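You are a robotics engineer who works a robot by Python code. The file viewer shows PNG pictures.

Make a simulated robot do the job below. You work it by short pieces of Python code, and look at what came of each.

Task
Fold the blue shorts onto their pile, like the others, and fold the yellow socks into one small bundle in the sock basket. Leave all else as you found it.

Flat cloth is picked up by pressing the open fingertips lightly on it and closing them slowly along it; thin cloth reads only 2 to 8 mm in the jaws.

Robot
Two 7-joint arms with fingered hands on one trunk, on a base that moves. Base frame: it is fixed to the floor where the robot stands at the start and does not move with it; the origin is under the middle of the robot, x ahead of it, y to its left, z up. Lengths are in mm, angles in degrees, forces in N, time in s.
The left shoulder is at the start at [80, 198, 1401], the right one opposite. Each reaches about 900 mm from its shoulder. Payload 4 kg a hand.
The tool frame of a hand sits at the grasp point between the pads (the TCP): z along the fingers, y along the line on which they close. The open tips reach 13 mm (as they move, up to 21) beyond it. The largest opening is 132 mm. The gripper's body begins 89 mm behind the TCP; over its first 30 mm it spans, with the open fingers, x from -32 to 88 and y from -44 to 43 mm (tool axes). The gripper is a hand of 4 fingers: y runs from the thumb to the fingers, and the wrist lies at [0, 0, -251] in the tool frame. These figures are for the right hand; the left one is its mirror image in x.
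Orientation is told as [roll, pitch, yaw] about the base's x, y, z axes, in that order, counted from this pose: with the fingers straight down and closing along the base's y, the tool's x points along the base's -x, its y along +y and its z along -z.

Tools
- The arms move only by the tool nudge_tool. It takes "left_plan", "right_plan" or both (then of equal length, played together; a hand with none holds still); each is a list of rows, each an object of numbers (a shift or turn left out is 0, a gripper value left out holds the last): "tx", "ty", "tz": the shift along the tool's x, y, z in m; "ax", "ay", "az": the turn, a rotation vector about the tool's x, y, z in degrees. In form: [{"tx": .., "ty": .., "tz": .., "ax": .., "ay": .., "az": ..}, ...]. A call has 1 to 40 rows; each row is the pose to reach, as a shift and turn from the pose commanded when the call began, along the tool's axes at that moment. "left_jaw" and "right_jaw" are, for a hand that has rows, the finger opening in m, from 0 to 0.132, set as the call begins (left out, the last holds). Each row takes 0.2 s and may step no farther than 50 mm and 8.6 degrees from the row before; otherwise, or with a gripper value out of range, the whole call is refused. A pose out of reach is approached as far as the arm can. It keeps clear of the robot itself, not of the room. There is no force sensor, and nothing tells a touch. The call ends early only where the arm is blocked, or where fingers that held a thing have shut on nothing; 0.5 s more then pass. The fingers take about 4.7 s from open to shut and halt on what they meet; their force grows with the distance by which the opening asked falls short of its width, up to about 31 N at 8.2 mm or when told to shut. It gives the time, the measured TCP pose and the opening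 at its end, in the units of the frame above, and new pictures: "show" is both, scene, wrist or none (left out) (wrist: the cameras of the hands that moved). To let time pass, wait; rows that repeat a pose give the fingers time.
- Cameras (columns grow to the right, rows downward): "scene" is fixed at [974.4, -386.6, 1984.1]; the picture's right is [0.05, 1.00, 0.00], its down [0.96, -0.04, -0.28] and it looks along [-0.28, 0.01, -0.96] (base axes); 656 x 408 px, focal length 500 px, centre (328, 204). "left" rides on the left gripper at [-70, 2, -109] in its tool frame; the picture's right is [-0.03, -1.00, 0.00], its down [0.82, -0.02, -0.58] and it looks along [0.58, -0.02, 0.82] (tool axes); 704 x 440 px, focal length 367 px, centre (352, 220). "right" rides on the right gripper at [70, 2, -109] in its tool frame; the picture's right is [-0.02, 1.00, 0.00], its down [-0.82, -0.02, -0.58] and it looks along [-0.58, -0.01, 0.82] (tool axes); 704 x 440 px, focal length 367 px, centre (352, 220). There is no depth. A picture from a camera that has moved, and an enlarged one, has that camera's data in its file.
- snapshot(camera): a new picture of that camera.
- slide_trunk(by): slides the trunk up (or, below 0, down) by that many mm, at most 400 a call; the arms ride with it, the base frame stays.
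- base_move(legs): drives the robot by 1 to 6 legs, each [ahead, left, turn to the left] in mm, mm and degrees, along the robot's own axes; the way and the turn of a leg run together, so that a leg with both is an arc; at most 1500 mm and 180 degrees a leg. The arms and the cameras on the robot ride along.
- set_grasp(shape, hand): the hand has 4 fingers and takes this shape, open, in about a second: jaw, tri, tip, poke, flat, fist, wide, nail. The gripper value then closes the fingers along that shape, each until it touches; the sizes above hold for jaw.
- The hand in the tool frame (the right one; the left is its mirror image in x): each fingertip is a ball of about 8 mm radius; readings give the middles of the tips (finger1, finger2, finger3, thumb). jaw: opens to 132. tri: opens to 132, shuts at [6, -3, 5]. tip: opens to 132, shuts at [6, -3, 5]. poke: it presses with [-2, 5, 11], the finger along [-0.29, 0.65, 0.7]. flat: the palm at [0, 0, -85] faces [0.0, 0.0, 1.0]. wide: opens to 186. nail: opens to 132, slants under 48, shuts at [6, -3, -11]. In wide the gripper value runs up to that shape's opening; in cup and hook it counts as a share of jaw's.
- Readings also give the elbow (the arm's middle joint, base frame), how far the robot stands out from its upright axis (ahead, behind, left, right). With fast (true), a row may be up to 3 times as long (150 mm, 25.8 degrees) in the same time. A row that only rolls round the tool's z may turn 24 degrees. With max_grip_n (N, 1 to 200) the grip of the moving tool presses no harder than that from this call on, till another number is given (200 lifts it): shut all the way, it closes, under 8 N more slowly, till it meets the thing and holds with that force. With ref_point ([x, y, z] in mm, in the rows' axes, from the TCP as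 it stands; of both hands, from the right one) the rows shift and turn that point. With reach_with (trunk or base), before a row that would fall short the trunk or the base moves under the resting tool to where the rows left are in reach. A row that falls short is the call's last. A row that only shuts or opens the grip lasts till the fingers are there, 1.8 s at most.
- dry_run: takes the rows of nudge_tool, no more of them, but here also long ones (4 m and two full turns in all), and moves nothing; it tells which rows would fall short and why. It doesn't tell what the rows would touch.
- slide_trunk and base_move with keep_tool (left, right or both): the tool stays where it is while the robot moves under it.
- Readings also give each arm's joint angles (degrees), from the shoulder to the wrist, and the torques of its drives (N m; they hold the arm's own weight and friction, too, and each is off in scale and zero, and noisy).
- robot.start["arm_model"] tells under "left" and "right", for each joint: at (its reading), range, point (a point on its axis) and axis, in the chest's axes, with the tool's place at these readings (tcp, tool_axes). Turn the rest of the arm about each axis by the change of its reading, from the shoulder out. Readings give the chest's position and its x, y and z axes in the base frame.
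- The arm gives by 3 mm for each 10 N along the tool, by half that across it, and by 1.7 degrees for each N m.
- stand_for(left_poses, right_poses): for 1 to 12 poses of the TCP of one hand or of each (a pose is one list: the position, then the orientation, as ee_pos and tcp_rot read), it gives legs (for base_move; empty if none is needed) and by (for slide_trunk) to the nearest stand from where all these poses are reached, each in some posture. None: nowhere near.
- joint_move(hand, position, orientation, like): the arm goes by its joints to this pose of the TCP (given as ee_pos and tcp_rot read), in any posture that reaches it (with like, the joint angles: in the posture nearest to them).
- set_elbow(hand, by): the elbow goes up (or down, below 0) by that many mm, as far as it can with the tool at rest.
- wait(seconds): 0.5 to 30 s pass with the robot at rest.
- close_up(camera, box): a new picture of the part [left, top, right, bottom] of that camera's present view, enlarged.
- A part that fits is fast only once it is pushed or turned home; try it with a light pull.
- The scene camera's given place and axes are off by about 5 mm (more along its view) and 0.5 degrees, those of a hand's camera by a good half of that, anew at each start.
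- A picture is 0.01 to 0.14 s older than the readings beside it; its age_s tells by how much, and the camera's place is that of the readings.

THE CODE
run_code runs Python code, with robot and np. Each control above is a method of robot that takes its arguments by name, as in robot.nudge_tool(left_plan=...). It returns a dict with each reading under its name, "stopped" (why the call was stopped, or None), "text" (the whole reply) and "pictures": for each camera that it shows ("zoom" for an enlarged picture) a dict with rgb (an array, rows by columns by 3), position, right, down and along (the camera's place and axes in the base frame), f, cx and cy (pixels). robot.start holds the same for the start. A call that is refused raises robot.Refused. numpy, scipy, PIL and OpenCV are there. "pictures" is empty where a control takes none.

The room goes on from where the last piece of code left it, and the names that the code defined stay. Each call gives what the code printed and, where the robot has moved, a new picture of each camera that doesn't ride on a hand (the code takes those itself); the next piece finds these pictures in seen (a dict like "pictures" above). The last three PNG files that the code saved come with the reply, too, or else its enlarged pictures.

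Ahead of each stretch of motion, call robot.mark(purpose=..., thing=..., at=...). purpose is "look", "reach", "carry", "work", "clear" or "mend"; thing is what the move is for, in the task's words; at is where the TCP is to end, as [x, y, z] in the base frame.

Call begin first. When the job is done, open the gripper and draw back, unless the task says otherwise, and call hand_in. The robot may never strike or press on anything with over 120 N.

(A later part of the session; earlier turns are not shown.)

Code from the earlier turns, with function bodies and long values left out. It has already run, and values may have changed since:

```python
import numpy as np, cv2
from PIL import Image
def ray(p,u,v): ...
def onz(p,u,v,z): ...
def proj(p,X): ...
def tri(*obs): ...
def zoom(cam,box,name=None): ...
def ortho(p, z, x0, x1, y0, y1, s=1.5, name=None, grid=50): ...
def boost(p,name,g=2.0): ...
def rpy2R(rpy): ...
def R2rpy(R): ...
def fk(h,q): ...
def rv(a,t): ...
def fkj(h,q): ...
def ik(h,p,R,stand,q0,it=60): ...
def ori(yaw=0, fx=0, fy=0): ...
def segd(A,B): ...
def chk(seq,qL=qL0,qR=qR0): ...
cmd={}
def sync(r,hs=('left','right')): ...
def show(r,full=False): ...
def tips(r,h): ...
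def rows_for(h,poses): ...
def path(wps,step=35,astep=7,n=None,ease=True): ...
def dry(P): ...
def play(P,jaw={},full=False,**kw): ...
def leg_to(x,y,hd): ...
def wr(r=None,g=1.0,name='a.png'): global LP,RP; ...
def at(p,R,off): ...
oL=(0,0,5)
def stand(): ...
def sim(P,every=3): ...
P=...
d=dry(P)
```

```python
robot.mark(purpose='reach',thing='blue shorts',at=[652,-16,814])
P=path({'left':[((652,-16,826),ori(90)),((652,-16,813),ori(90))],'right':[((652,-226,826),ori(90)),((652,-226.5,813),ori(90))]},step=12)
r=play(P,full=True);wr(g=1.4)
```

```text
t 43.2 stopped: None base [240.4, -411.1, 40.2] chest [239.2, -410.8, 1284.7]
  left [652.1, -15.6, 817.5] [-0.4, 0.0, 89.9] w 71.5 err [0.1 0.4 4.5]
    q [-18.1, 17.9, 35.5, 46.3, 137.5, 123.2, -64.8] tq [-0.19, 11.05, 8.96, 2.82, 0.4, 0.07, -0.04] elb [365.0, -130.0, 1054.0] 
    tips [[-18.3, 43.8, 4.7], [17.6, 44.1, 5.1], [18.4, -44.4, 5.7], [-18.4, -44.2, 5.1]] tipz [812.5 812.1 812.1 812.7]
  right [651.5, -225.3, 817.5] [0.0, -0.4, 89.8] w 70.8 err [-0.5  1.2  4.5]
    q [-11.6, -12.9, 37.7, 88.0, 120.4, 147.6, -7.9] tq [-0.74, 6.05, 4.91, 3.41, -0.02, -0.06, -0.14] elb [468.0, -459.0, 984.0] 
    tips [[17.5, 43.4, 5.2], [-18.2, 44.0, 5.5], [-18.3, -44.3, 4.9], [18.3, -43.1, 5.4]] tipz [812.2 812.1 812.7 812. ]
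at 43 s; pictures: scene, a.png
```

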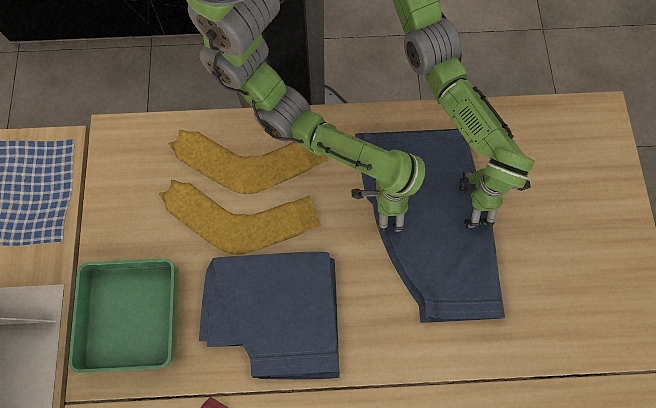

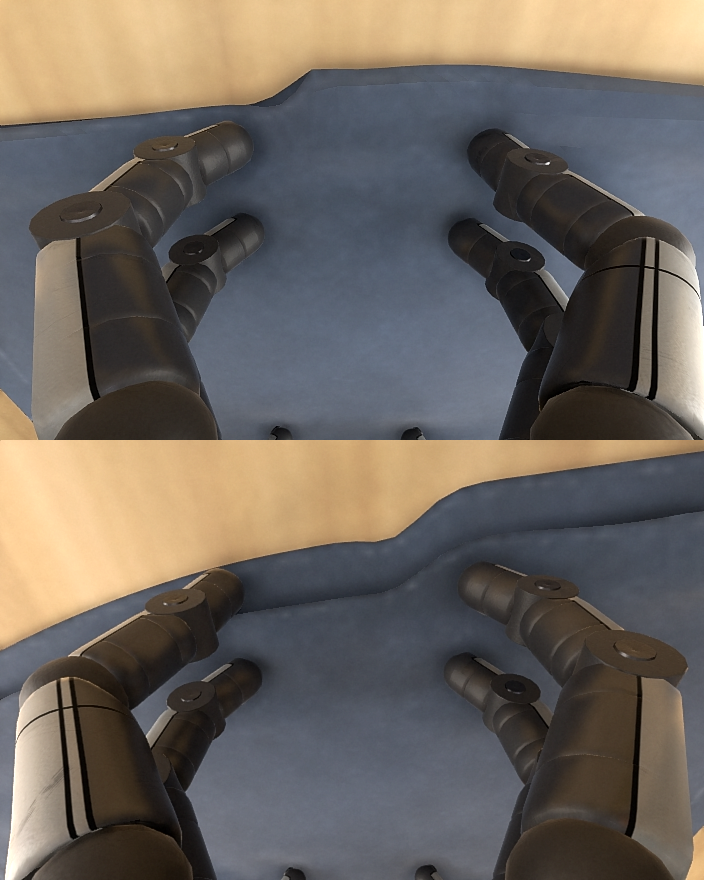

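```python
P={'left':[((652,-16,814.3),ori(90))]*16,'right':[((652,-226.5,814.3),ori(90))]*16}
r=play(P,jaw={'left':0,'right':0},full=True);wr(g=1.5)
ortho(zoom('scene',[340,100,560,340]),805,380,980,-350,150,1.6,'b.png');
```

```text
t 46.9 stopped: None base [240.4, -411.1, 40.2] chest [239.5, -410.3, 1284.4]
  left [653.1, -15.3, 818.6] [-0.3, 0.1, 90.0] w 4.2 err [1.1 0.7 4.3]
    q [-18.2, 18.2, 35.5, 45.9, 137.2, 123.5, -64.9] tq [0.58, 10.67, 9.08, 2.87, 0.01, -0.07, -0.09] elb [367.0, -130.0, 1055.0] 
    tips [[-18.3, 16.3, 6.2], [18.1, 15.2, 6.2], [18.1, -10.4, 6.7], [-18.3, -10.0, 6.0]] tipz [812.3 812.4 812.  812.6]
  right [651.1, -224.4, 818.3] [0.3, -0.4, 89.8] w 2.0 err [-0.9  2.1  4. ]
    q [-11.5, -12.9, 38.1, 87.8, 120.2, 148.1, -8.3] tq [-0.19, 4.7, 4.41, 3.01, -0.78, -0.33, -0.23] elb [469.0, -458.0, 984.0] 
    tips [[17.4, 20.7, 5.6], [-17.5, 17.6, 5.9], [-17.9, -19.7, 4.3], [17.8, -2.0, 5.7]] tipz [812.7 812.6 814.  812.5]
at 48 s; pictures: scene, a.png, b.png
```

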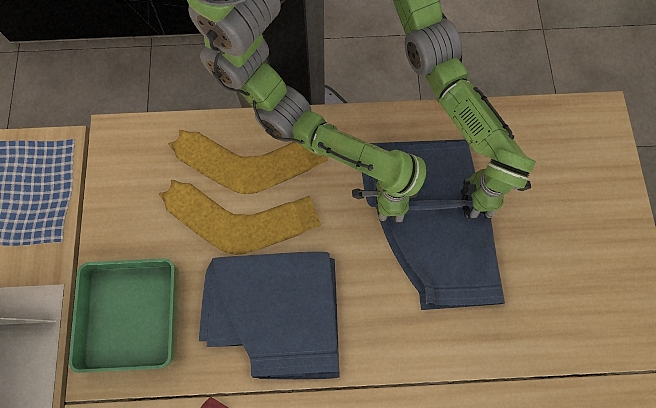

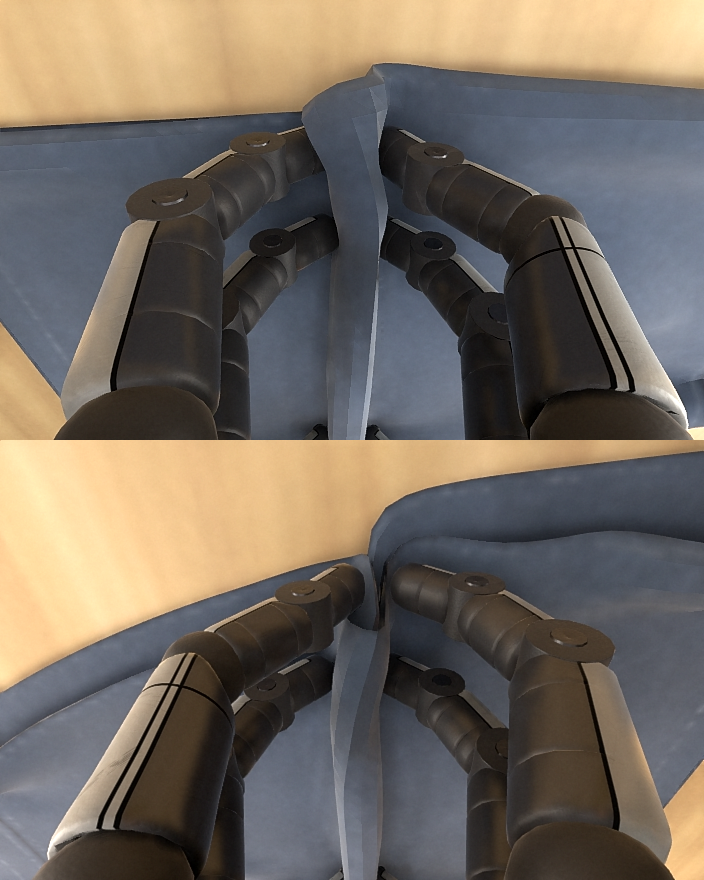

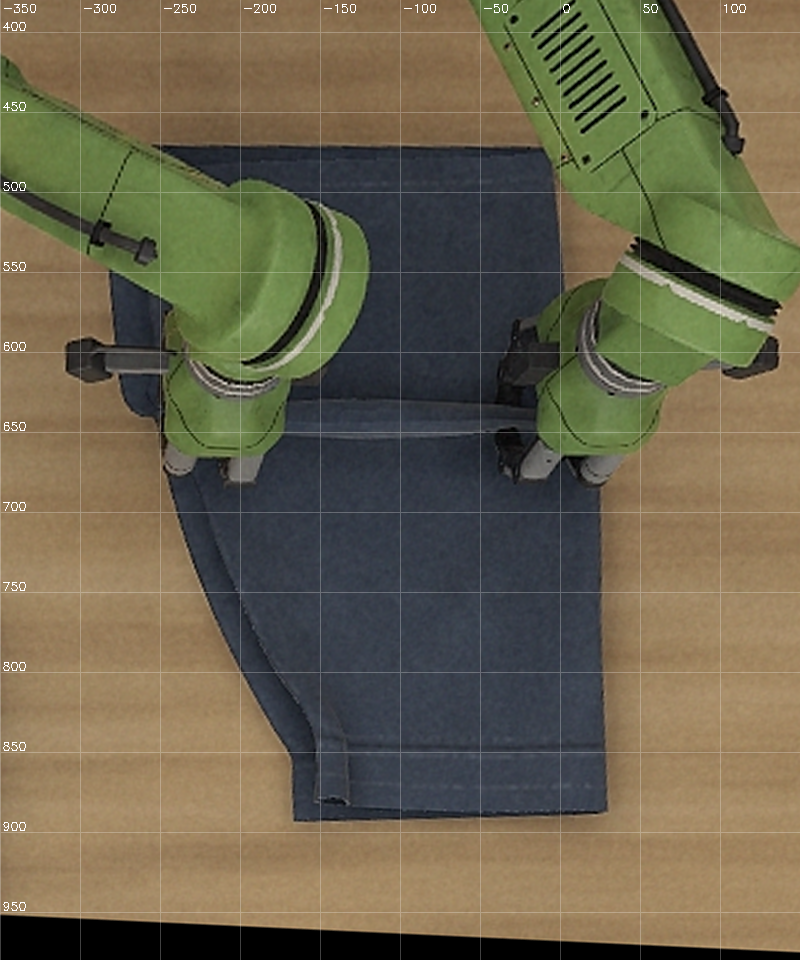

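```python
zs=[816,817.5,819,820.5,823,828,838,853,870,888,903,912]
fs=[0,0,0,0,0,0,1,3,6,9,12,14]
P={'left':[at((652,-16,z-5),ori(90,f),oL) for z,f in zip(zs,fs)],'right':[at((652,-226,z-5),ori(90,f),oL) for z,f in zip(zs,fs)]}
d=dry(P)
if 'every row is in reach' in d['text']:
    robot.mark(purpose='carry',thing='blue shorts',at=[651,-16,912])
    r=play(P,full=True);wr(g=1.5)
    ortho(zoom('scene',[340,100,560,340]),805,380,980,-350,150,1.6,'b.png');
```

```text
every row is in reach
left fingertips at the last pose, as now bent (base frame): [[639.0, 3.0, 905.0], [640.0, -33.0, 905.0], [658.0, -33.0, 909.0], [658.0, 3.0, 910.0]]
right fingertips at the last pose, as now bent (base frame): [[633.0, -243.0, 903.0], [640.0, -207.0, 904.0], [659.0, -207.0, 910.0], [650.0, -243.0, 907.0]]
t 51.2 stopped: None base [240.4, -411.1, 40.2] chest [241.5, -409.1, 1289.1]
  left [650.9, -15.3, 911.6] [-13.7, 0.1, 90.2] w 5.2 err [ 0.1  0.7 -0.3]
    q [-15.4, 4.6, 48.9, 63.4, 138.0, 131.5, -70.5] tq [0.71, 12.87, 13.08, 5.01, -0.22, -0.23, -0.1] elb [327.0, -137.0, 1051.0] 
    tips [[-17.3, 11.5, 4.3], [17.9, 12.5, 4.6], [17.8, -6.9, 4.7], [-17.7, -6.9, 3.7]] tipz [904.7 904.2 908.7 909.6]
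  right [650.7, -225.2, 911.4] [-13.7, -0.1, 90.1] w 0.8 err [-0.1  0.8 -0.5]
    q [-20.2, -24.1, 57.2, 91.1, 97.9, 158.1, -15.4] tq [-0.52, 7.14, 7.66, 5.53, -0.66, -0.25, -0.21] elb [454.0, -464.0, 1015.0] 
    tips [[18.2, 18.2, 3.7], [-18.1, 11.5, 3.7], [-18.3, -7.6, 2.6], [17.9, 1.0, 4.1]] tipz [903.5 905.1 910.7 907.1]
at 51 s; pictures: scene, a.png, b.png
```

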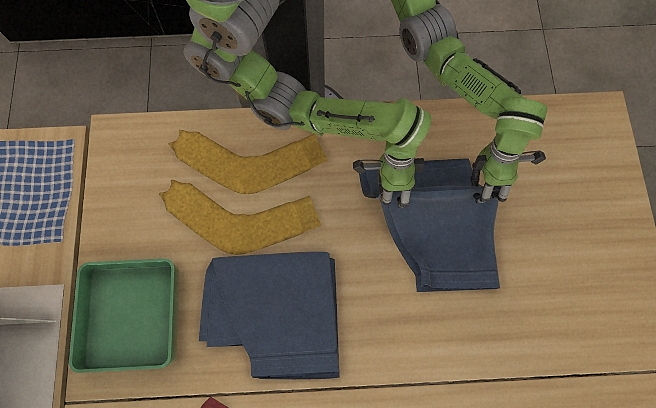

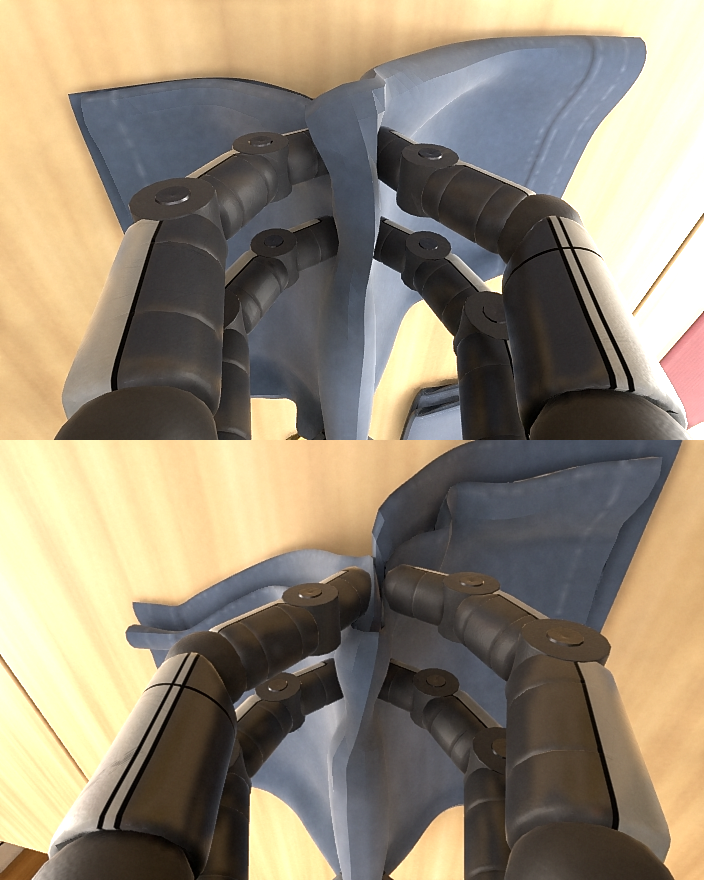

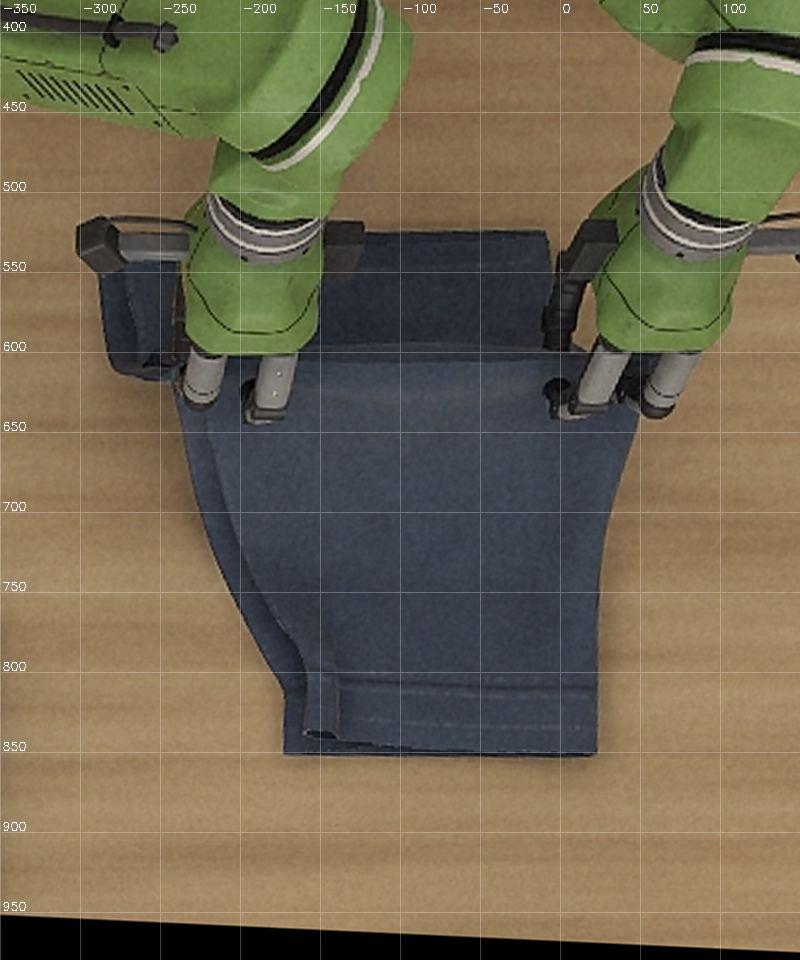

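```python
robot.mark(purpose='carry',thing='blue shorts',at=[690,-16,1108])
r=robot.slide_trunk(by=110);sync(r);show(r)
P=path({'left':[at((665,-16,1062),ori(90,26),oL),at((695,-16,1103),ori(90,38),oL)],'right':[at((665,-226,1062),ori(90,26),oL),at((695,-226,1103),ori(90,38),oL)]},step=25)
sim(P,3);d=dry(P)
if 'every row is in reach' in d['text']:
    r=play(P,full=True);wr(g=1.5)
```

```text
t 53.2 stopped: None base [240.4, -411.1, 40.2] chest [241.6, -408.9, 1396.6]
  left [651.0, -14.8, 1021.3] [-13.9, 0.1, 90.1] w 5.2 err [0. 0. 0.]
  right [650.7, -224.7, 1020.7] [-14.0, 0.0, 90.2] w 0.8 err [0. 0. 0.]
0 [-15.   3.  50.  66. 140. 130. -70.] 0 [ 324. -138. 1157.] | [-22. -26.  60.  91.  96. 157. -14.] 0 [ 454. -465. 1127.] clear 194
3 [-12.  -0.  49.  78. 153. 121. -63.] 0 [ 307. -139. 1145.] | [-28. -27.  62.  95.  85. 150. -11.] 0 [ 448. -464. 1131.] clear 195
5 [-12.   0.  47.  81. 159. 115. -60.] 0 [ 307. -139. 1143.] | [-29. -26.  60.  97.  84. 145.  -9.] 0 [ 449. -461. 1128.] clear 196
every row is in reach
left fingertips at the last pose, as now bent (base frame): [[684.0, 1.0, 1097.0], [684.0, -35.0, 1097.0], [699.0, -35.0, 1108.0], [699.0, 1.0, 1109.0]]
right fingertips at the last pose, as now bent (base frame): [[680.0, -245.0, 1093.0], [686.0, -209.0, 1098.0], [700.0, -209.0, 1110.0], [693.0, -245.0, 1104.0]]
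t 55.4 stopped: None base [240.4, -411.1, 40.2] chest [241.1, -409.0, 1398.3]
  left [691.0, -16.4, 1107.3] [-38.1, 0.1, 89.9] w 5.0 err [-0.9 -0.4  0.4]
    q [-12.3, 0.0, 47.5, 81.3, 158.8, 115.0, -59.6] tq [0.87, 11.22, 12.43, 5.44, 0.14, -0.74, -0.05] elb [304.0, -139.0, 1144.0] 
    tips [[-17.7, 11.4, 2.8], [17.7, 10.9, 2.6], [18.3, -8.3, 5.9], [-17.9, -7.9, 5.0]] tipz [1098.  1098.6 1107.8 1108.2]
  right [692.2, -226.5, 1107.4] [-37.8, 0.3, 90.0] w 0.5 err [ 0.3 -0.5  0.5]
    q [-28.9, -29.7, 66.4, 93.1, 87.1, 141.8, -5.8] tq [-1.19, 6.03, 8.11, 5.54, -1.38, -0.66, -0.2] elb [444.0, -467.0, 1139.0] 
    tips [[18.2, 18.2, 3.7], [-18.3, 11.1, 2.8], [-18.3, -9.3, 3.9], [17.9, 1.0, 4.1]] tipz [1093.4 1098.3 1109.9 1103.6]
at 56 s; pictures: scene, a.png
```

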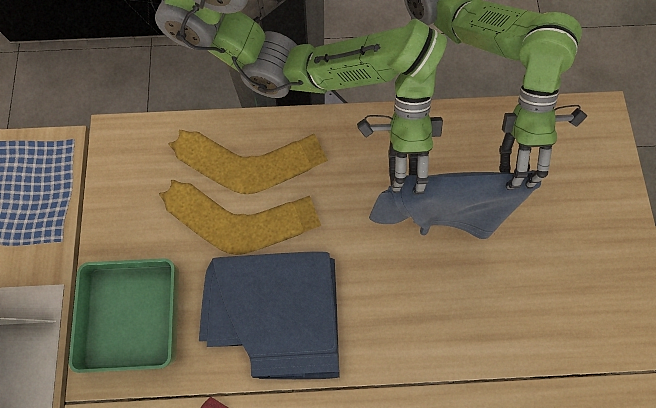

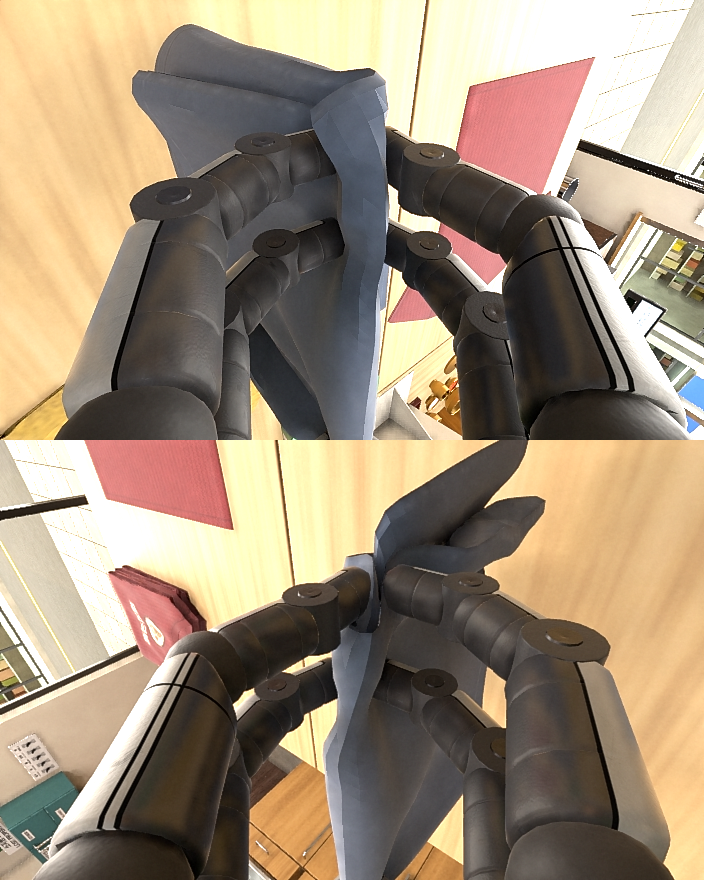

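```python
robot.mark(purpose='carry',thing='blue shorts',at=[780,-493,1107])
r=robot.base_move(legs=[leg_to(185,-505,0)]);sync(r);show(r,True)
P=path({'left':[at((900,-440,1103),ori(72,47),oL),at((1030,-404,1092),ori(90,55),oL)],'right':[at((838,-640,1103),ori(72,47),oL),at((1030,-614,1092),ori(90,55),oL)]},step=32)
sim(P,3);d=dry(P)
```

```text
t 59.6 stopped: None base [182.0, -508.7, 0.1] chest [185.3, -505.1, 1398.3]
  left [782.4, -492.8, 1107.9] [-38.1, 0.1, 50.1] w 5.0 err [0. 0. 0.]
    q [-12.3, -0.1, 47.5, 81.4, 158.8, 114.9, -59.4] tq [0.76, 12.03, 12.22, 5.0, 0.19, -0.69, -0.13] elb [407.0, -337.0, 1143.0] 
    tips [[-17.7, 11.4, 2.8], [17.6, 10.2, 3.5], [18.3, -8.3, 5.9], [-19.7, -6.9, 4.3]] tipz [1098.6 1098.9 1108.4 1108.7]
  right [648.2, -654.0, 1108.0] [-38.0, 0.1, 49.8] w 0.5 err [0. 0. 0.]
    q [-29.1, -29.7, 66.3, 93.2, 86.8, 141.7, -5.4] tq [0.18, 7.35, 7.55, 5.54, -1.04, -0.72, -0.1] elb [304.0, -679.0, 1139.0] 
    tips [[18.2, 18.2, 3.7], [-18.2, 10.5, 3.9], [-18.5, -7.7, 2.7], [17.9, 1.0, 4.1]] tipz [1093.9 1098.4 1110.6 1104.2]
0 [-12.   1.  47.  81. 158. 113. -58.] 0 [ 409. -341. 1143.] | [-28. -26.  63.  94.  92. 138.  -4.] 0 [ 312. -680. 1135.] clear 196
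3 [-14.   6.  42.  78. 150. 101. -44.] 0 [ 423. -350. 1145.] | [-17. -13.  49.  95. 120. 115.  -2.] 0 [ 350. -678. 1121.] clear 204
6 [-16.  14.  35.  71. 142.  88. -29.] 0 [ 447. -362. 1153.] | [ -9.  -0.  39.  87. 144.  95.  -4.] 0 [ 396. -683. 1124.] clear 205
9 [-12.  24.  27.  63. 149.  75. -18.] 0 [ 480. -356. 1168.] | [ -9.  16.  31.  71. 149.  79.  -5.] 0 [ 456. -673. 1150.] clear 210
12 [-10.  36.  18.  52. 154.  61.  -5.] 0 [ 515. -353. 1193.] | [ -9.  34.  19.  53. 154.  61.  -4.] 0 [ 512. -664. 1190.] clear 210
13 [-10.  38.  17.  50. 154.  59.  -4.] 0 [ 520. -353. 1198.] | [ -9.  37.  17.  50. 154.  59.  -4.] 0 [ 520. -663. 1198.] clear 210
every row is in reach
left fingertips at the last pose, as now bent (base frame): [[1022.0, -385.0, 1084.0], [1023.0, -421.0, 1085.0], [1035.0, -421.0, 1098.0], [1033.0, -384.0, 1098.0]]
right fingertips at the last pose, as now bent (base frame): [[1019.0, -632.0, 1078.0], [1023.0, -596.0, 1084.0], [1033.0, -595.0, 1100.0], [1029.0, -632.0, 1092.0]]
at 60 s; pictures: scene
```

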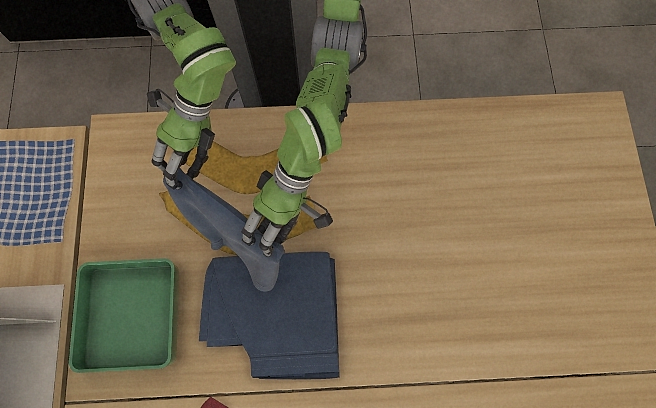

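```python
robot.mark(purpose='carry',thing='blue shorts',at=[1026,-404,1095])
r=play(P,full=True);wr(g=1.3)
boost(zoom('scene',[150,250,400,408]),'b.png',1.8)
```

```text
t 64.6 stopped: None base [182.0, -508.7, 0.1] chest [189.0, -504.2, 1398.3]
  left [1026.1, -403.2, 1094.5] [-54.9, -0.2, 89.8] w 5.0 err [ 0.2  0.8 -0.4]
    q [-10.1, 36.6, 17.7, 51.2, 153.6, 60.0, -4.2] tq [0.71, 18.83, 14.3, 6.53, -0.48, -1.03, -0.04] elb [516.0, -351.0, 1195.0] 
    tips [[-18.4, 9.6, 3.0], [17.6, 10.2, 3.5], [18.3, -8.3, 5.9], [-17.9, -7.4, 4.4]] tipz [1085.  1084.1 1097.8 1098.1]
  right [1026.7, -613.1, 1094.7] [-54.9, -0.2, 89.7] w 0.5 err [ 0.8  0.9 -0.2]
    q [-9.0, 35.8, 18.7, 51.3, 154.2, 60.1, -4.5] tq [0.33, 21.56, 10.22, 7.63, -0.78, -0.94, -0.29] elb [516.0, -661.0, 1194.0] 
    tips [[18.1, 17.6, 2.5], [-17.3, 11.3, 2.9], [-18.1, -8.9, 4.0], [17.9, 1.0, 4.1]] tipz [1078.8 1083.8 1099.7 1091.5]
at 66 s; pictures: scene, a.png, b.png
```

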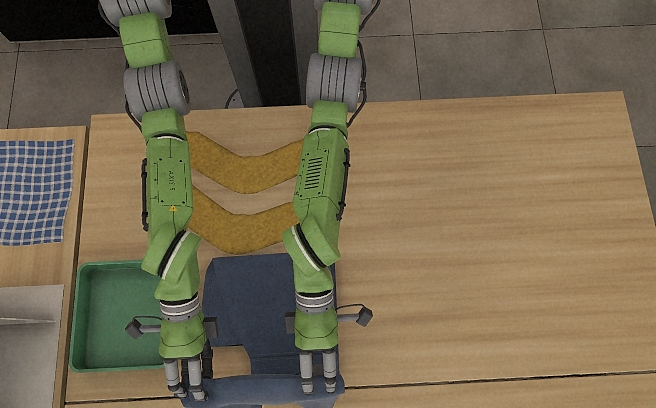

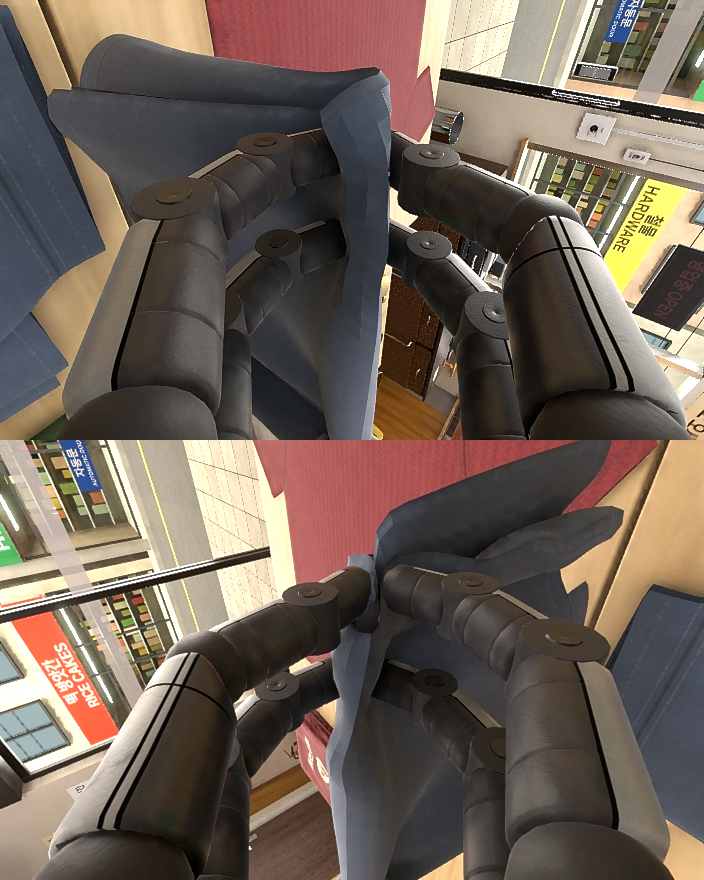

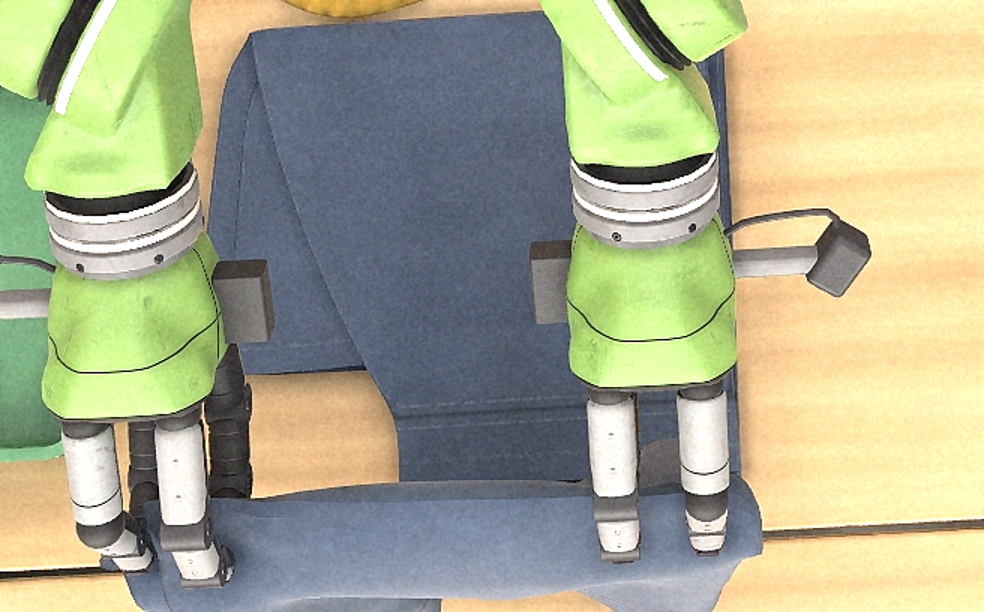

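```python
Zs=zoom('scene',[280,345,360,408]);boost(Zs,'a.png',2)
Zl=zoom('left',[20,10,260,240]);boost(Zl,'b.png',1.8)
Zr=zoom('right',[400,0,700,230]);boost(Zr,'c.png',1.8)
for uv in [(108,37),(80,70),(50,92),(52,125)]:
    o,d=ray(LP,*uv);print(uv,[(o+d*(y-o[1])/d[1]).round() for y in (-360,-375,-390,-405)])
for uv in [(603,10),(622,80),(588,145)]:
    o,d=ray(RP,*uv);print(uv,[(o+d*(z-o[2])/d[2]).round() for z in (940,910,880,850)])
```

```text
(108, 37) [array([1011., -360.,  988.]), array([1053., -375.,  893.]), array([1096., -390.,  797.]), array([1139., -405.,  701.])]
(80, 70) [array([ 980., -360., 1034.]), array([1006., -375.,  964.]), array([1031., -390.,  894.]), array([1057., -405.,  824.])]
(50, 92) [array([ 967., -360., 1050.]), array([ 984., -375.,  989.]), array([1002., -390.,  928.]), array([1020., -405.,  868.])]
(52, 125) [array([ 958., -360., 1073.]), array([ 971., -375., 1025.]), array([ 984., -390.,  977.]), array([ 997., -405.,  930.])]
(603, 10) [array([1033., -659.,  940.]), array([1047., -656.,  910.]), array([1060., -653.,  880.]), array([1074., -650.,  850.])]
(622, 80) [array([1014., -630.,  940.]), array([1025., -623.,  910.]), array([1036., -616.,  880.]), array([1047., -609.,  850.])]
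(588, 145) [array([1019., -595.,  940.]), array([1030., -582.,  910.]), array([1042., -570.,  880.]), array([1053., -558.,  850.])]
at 66 s; pictures: a.png, b.png, c.png
```

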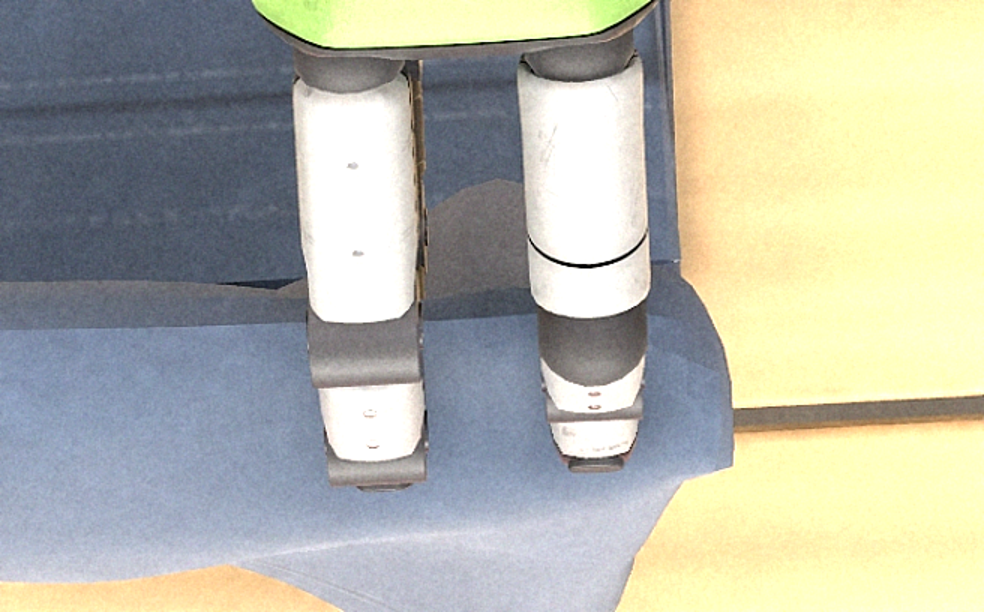

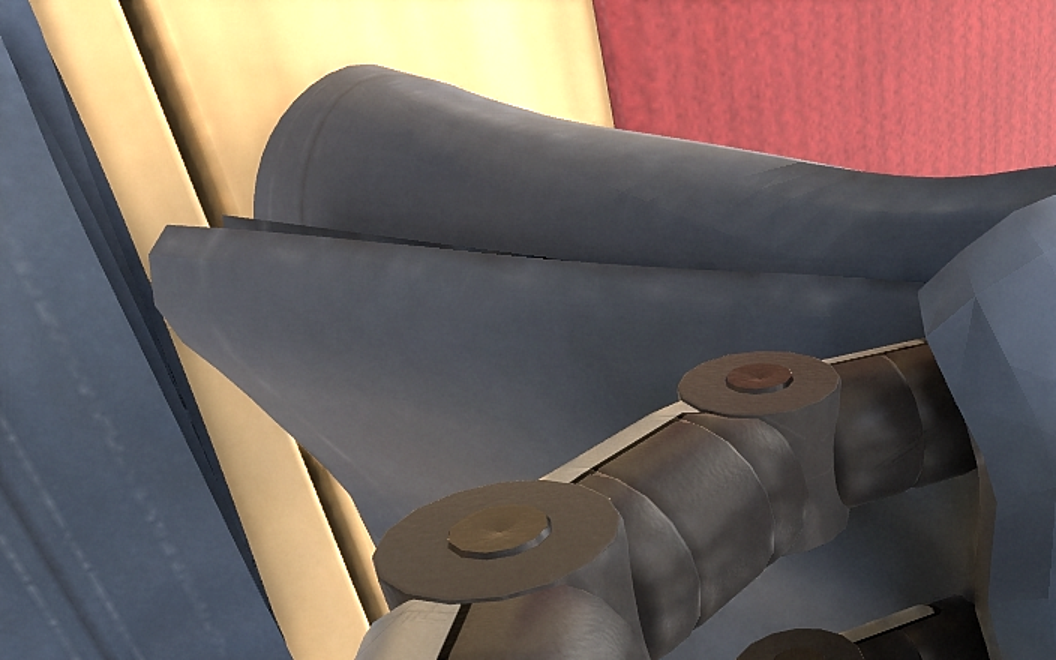

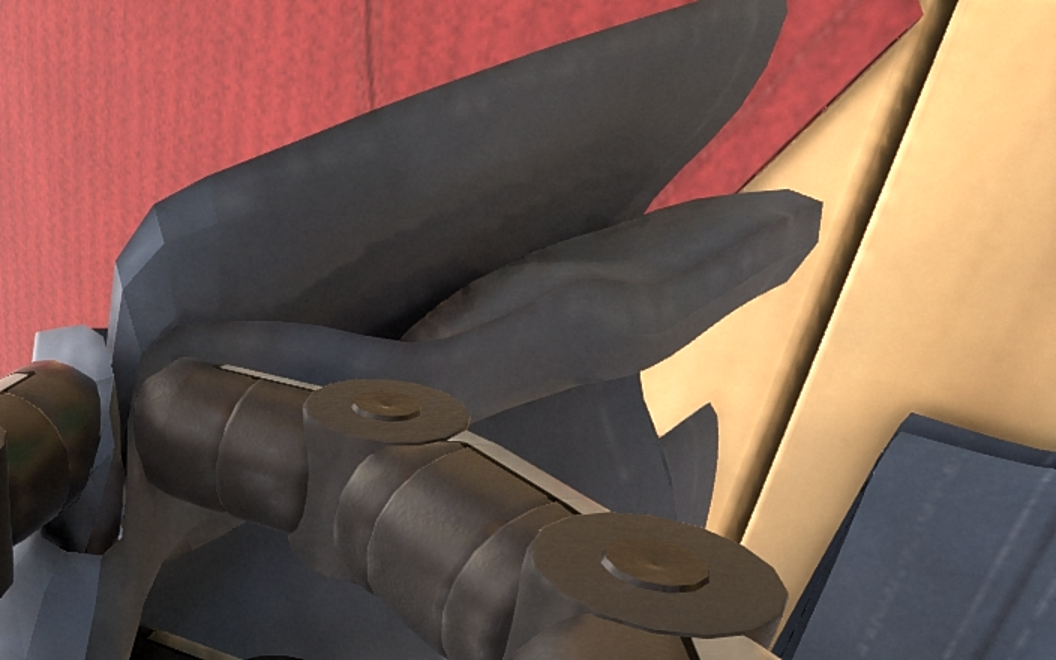

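```python
PZ=832
pts=[(1022,205,55),(1000,164,55),(950,148,55),(895,122,55),(840,78,55),(806,44,54)]
P=path({'left':[at((x,-404,PZ+h),ori(90,f),oL) for x,h,f in pts],'right':[at((x,-613,PZ+h),ori(90,f),oL) for x,h,f in pts]},step=20)
sim(P,4);d=dry(P)
if 'every row is in reach' in d['text']:
    robot.mark(purpose='carry',thing='blue shorts',at=[802,-404,879])
    r=play(P,full=True);wr(g=1.3)
    ortho(zoom('scene',[150,230,400,408]),838,700,1080,-780,-300,2.2,'b.png');
```

```text
0 [-10.  38.  16.  49. 154.  57.  -3.] 0 [ 519. -353. 1195.] | [ -9.  37.  17.  49. 155.  57.  -3.] 0 [ 518. -663. 1195.] clear 210
4 [-10.  34.  11.  49. 155.  47.   3.] 0 [ 497. -351. 1167.] | [-10.  33.  12.  49. 155.  47.   3.] 0 [ 497. -665. 1167.] clear 209
8 [-11.  17.  17.  64. 153.  51.   3.] 0 [ 432. -344. 1118.] | [-11.  17.  17.  64. 153.  51.   2.] 0 [ 432. -672. 1119.] clear 209
12 [-13.   4.  18.  75. 151.  51.   6.] 0 [ 368. -334. 1089.] | [-13.   3.  19.  74. 151.  50.   6.] 0 [ 367. -681. 1089.] clear 209
16 [-15.  -4.  16.  79. 148.  45.  13.] 0 [ 316. -324. 1073.] | [-15.  -5.  16.  79. 149.  45.  13.] 0 [ 316. -691. 1074.] clear 209
18 [-16.  -6.  15.  80. 148.  43.  15.] 0 [ 306. -322. 1071.] | [-15.  -6.  15.  79. 148.  43.  15.] 0 [ 306. -694. 1072.] clear 209
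every row is in reach
left fingertips at the last pose, as now bent (base frame): [[799.0, -386.0, 869.0], [799.0, -422.0, 869.0], [812.0, -422.0, 882.0], [810.0, -386.0, 882.0]]
right fingertips at the last pose, as now bent (base frame): [[794.0, -631.0, 862.0], [798.0, -595.0, 868.0], [810.0, -595.0, 883.0], [805.0, -631.0, 876.0]]
t 70.5 stopped: None base [182.0, -508.7, 0.1] chest [186.0, -504.2, 1398.3]
  left [801.4, -403.4, 879.7] [-54.3, -0.1, 89.7] w 5.0 err [-0.6  0.6  0.8]
    q [-16.3, -6.5, 15.3, 79.8, 147.2, 43.2, 15.6] tq [0.3, 7.44, 9.59, 5.96, -0.2, -0.63, -0.03] elb [303.0, -318.0, 1071.0] 
    tips [[-18.4, 9.6, 3.0], [17.6, 10.2, 3.5], [18.3, -8.3, 5.9], [-17.4, -7.1, 3.9]] tipz [870.2 869.3 883.  883.2]
  right [803.1, -612.1, 878.7] [-54.1, 0.1, 90.1] w 0.5 err [ 1.1  0.9 -0.2]
    q [-14.8, -7.0, 16.1, 79.4, 148.6, 42.9, 14.1] tq [-0.92, 8.99, 6.72, 7.02, -0.5, -0.61, -0.31] elb [304.0, -690.9, 1072.0] 
    tips [[18.1, 17.6, 2.5], [-17.3, 11.3, 2.9], [-18.1, -8.9, 4.0], [17.9, 1.0, 4.1]] tipz [863.  867.8 883.5 875.5]
at 71 s; pictures: scene, a.png, b.png
```

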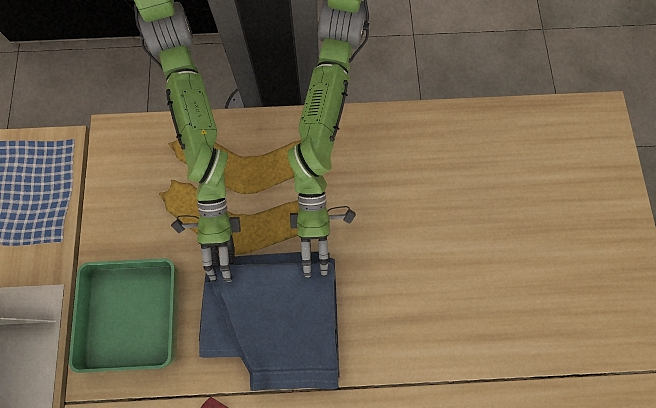

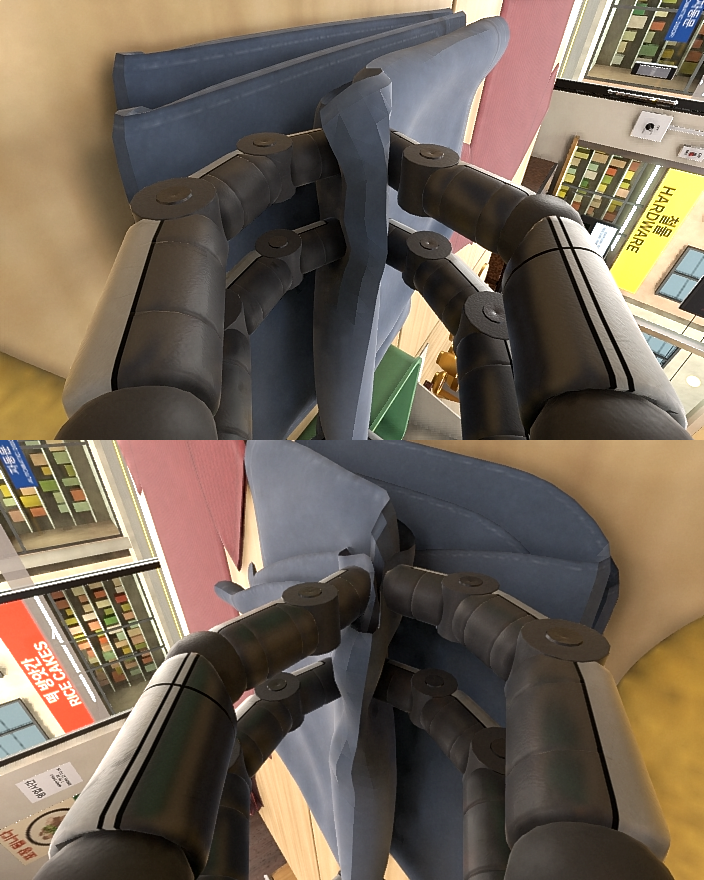

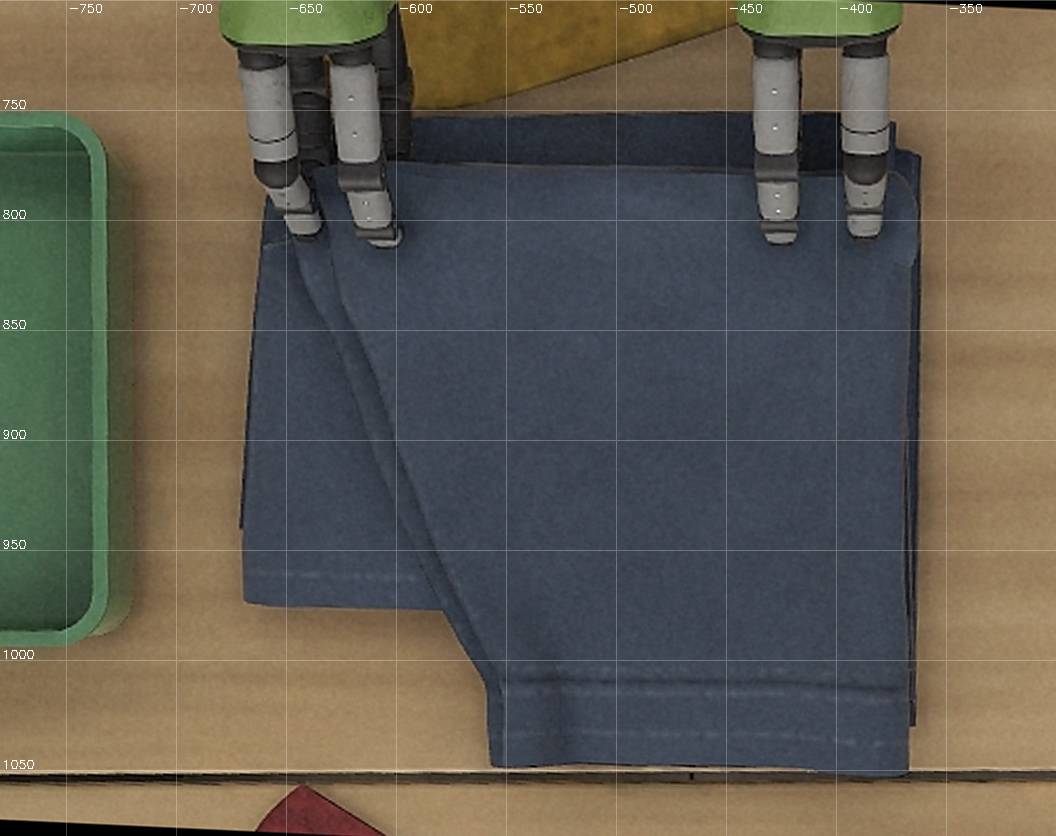

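```python
pts=[(790,33,54),(778,26,54)]
P=path({'left':[at((x,-403,PZ+h),ori(90,f),oL) for x,h,f in pts],'right':[at((x,-612,PZ+h+2),ori(90,f),oL) for x,h,f in pts]},step=12)
robot.mark(purpose='carry',thing='blue shorts',at=[774,-403,861])
r=play(P,full=True);wr(g=1.3)
ortho(zoom('scene',[150,230,400,408]),840,700,1080,-780,-300,2.2,'b.png');
```

```text
t 72.1 stopped: None base [182.1, -508.7, 0.1] chest [185.5, -504.2, 1398.3]
  left [773.9, -402.3, 861.8] [-54.3, 0.0, 89.7] w 5.0 err [-0.1  0.7  0.9]
    q [-17.4, -10.0, 14.0, 81.7, 145.0, 40.7, 20.0] tq [0.75, 6.26, 8.32, 5.5, -0.27, -0.63, 0.03] elb [280.0, -312.0, 1068.0] 
    tips [[-18.4, 9.6, 3.0], [17.6, 10.2, 3.5], [18.3, -8.3, 5.9], [-17.4, -7.1, 3.9]] tipz [852.3 851.5 865.1 865.3]
  right [774.8, -611.7, 863.2] [-54.1, 0.1, 90.1] w 0.5 err [0.8 0.3 0.3]
    q [-16.1, -10.8, 15.1, 81.7, 146.2, 40.8, 18.4] tq [-0.29, 7.05, 5.83, 6.29, -0.51, -0.46, -0.32] elb [280.0, -697.0, 1069.0] 
    tips [[18.1, 17.6, 2.5], [-17.3, 11.3, 2.9], [-18.1, -8.9, 4.0], [17.9, 1.0, 4.1]] tipz [847.5 852.3 868.  860. ]
at 72 s; pictures: scene, a.png, b.png
```

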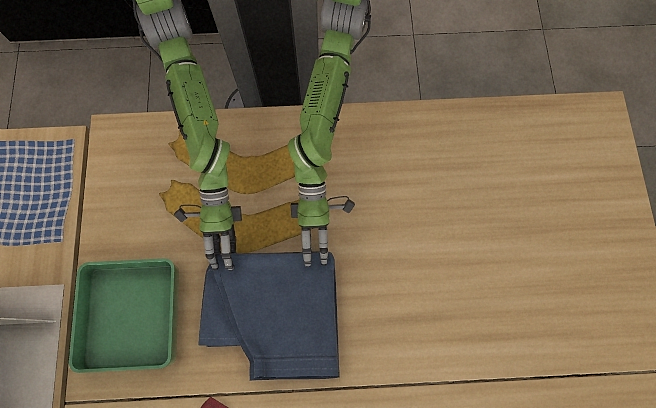

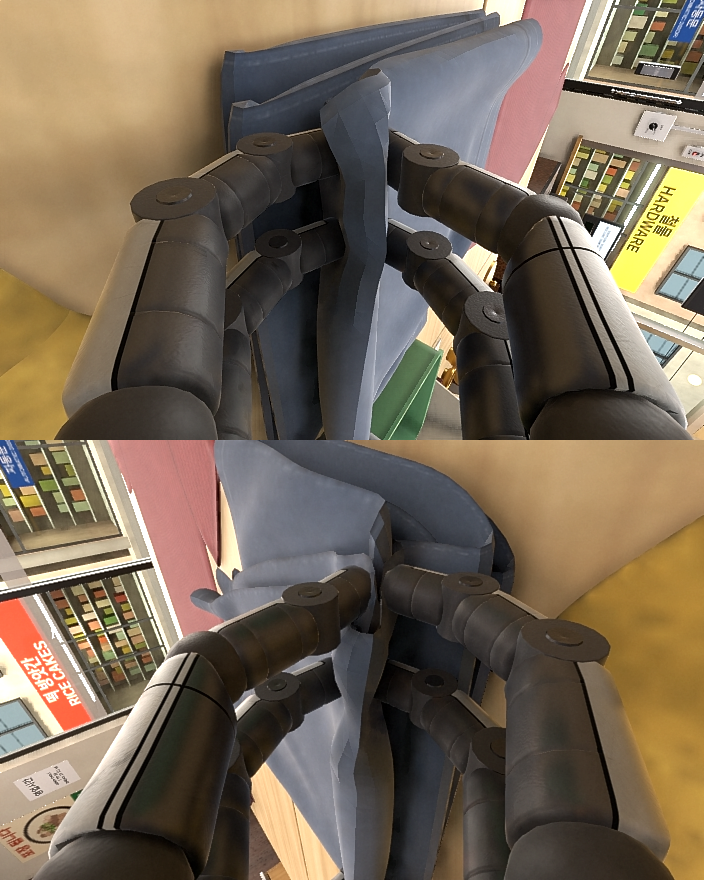

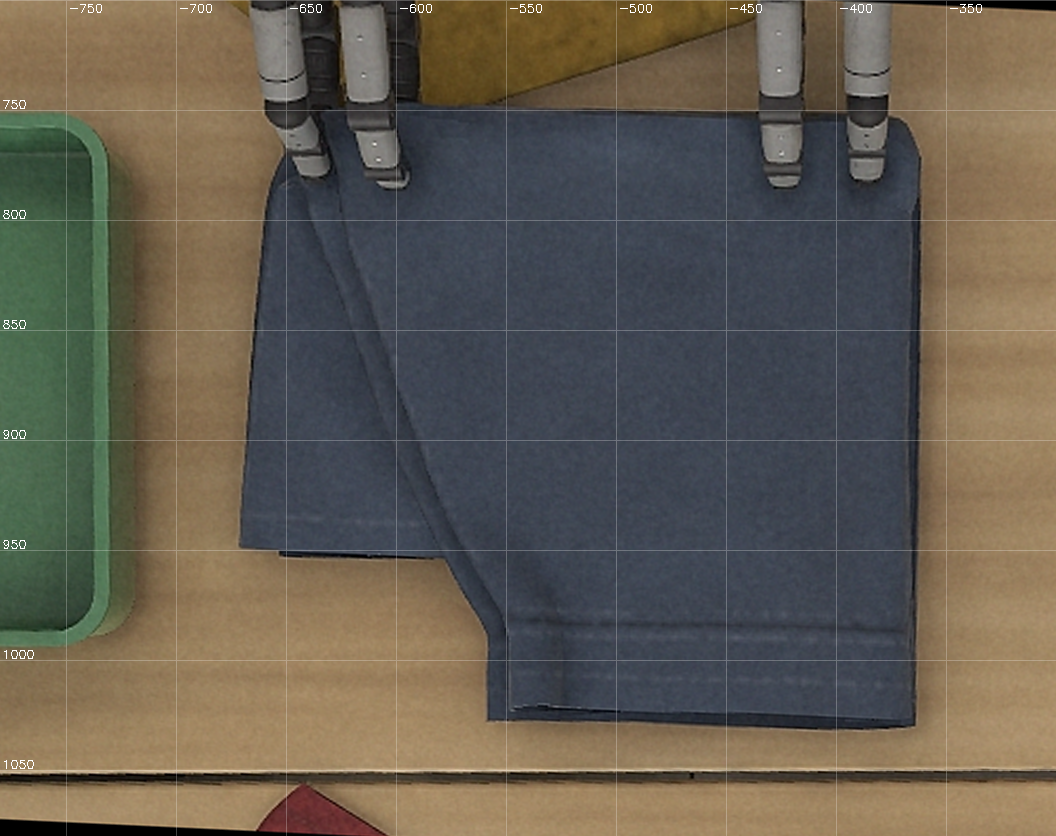

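```python
robot.mark(purpose='clear',thing='blue shorts',at=[700,-403,915])
def rel(h,dy,dz,up=0):
    p,R=cmd[h];return (p+R@np.array([0,dy,dz])+[0,0,up],R)
P={}
for h in('left','right'):
    P[h]=[rel(h,-dy,dz,up) for dy,dz,up in [(1,0,0),(3,0,0),(5,0,0),(7,0,0),(9,0,0),(10,0,0),(10,-3,0),(9,-12,0),(7,-26,0),(5,-42,0),(4,-60,0),(4,-78,2),(4,-90,5)]]
print(P['left'][5][0],P['left'][-1][0]);d=dry(P)
if 'every row is in reach' in d['text']:
    r=play(P,jaw={'left':38,'right':38},full=True);wr(g=1.3)
    ortho(zoom('scene',[150,230,400,408]),842,700,1080,-780,-300,2.2,'b.png');
```

```text
[ 779.83276755 -403.          869.02909621] [ 703.49452654 -403.          922.07566695]
every row is in reach
left fingertips at the last pose, as now bent (base frame): [[700.0, -384.0, 912.0], [700.0, -420.0, 912.0], [713.0, -420.0, 925.0], [711.0, -384.0, 925.0]]
right fingertips at the last pose, as now bent (base frame): [[696.0, -630.0, 907.0], [700.0, -593.0, 913.0], [712.0, -593.0, 929.0], [707.0, -629.0, 921.0]]
t 75.8 stopped: None base [182.0, -508.7, 0.1] chest [184.1, -504.2, 1398.3]
  left [703.3, -402.4, 922.3] [-54.3, 0.0, 89.8] w 38.0 err [-0.2  0.6  0.2]
    q [-22.2, -26.0, 20.9, 100.4, 141.0, 53.4, 16.9] tq [0.58, 3.66, 7.55, 5.52, -0.18, -0.82, -0.05] elb [214.0, -287.0, 1077.0] 
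    tips [[-17.9, 27.0, 4.9], [18.0, 27.2, 5.9], [18.1, -27.0, 4.1], [-19.5, -27.8, 5.4]] tipz [897.5 896.8 941.8 941.7]
  right [703.7, -611.8, 924.4] [-54.1, 0.2, 90.1] w 39.0 err [0.2 0.2 0.3]
    q [-20.7, -27.0, 22.0, 100.6, 142.2, 53.3, 15.3] tq [-1.14, 3.72, 5.67, 7.11, -0.54, -0.65, -0.25] elb [212.0, -721.0, 1078.0] 
    tips [[17.7, 27.4, 4.8], [-17.7, 27.2, 5.1], [-18.8, -26.9, 5.2], [17.8, -26.5, 5.3]] tipz [899.5 899.3 943.1 942.8]
at 76 s; pictures: scene, a.png, b.png
```

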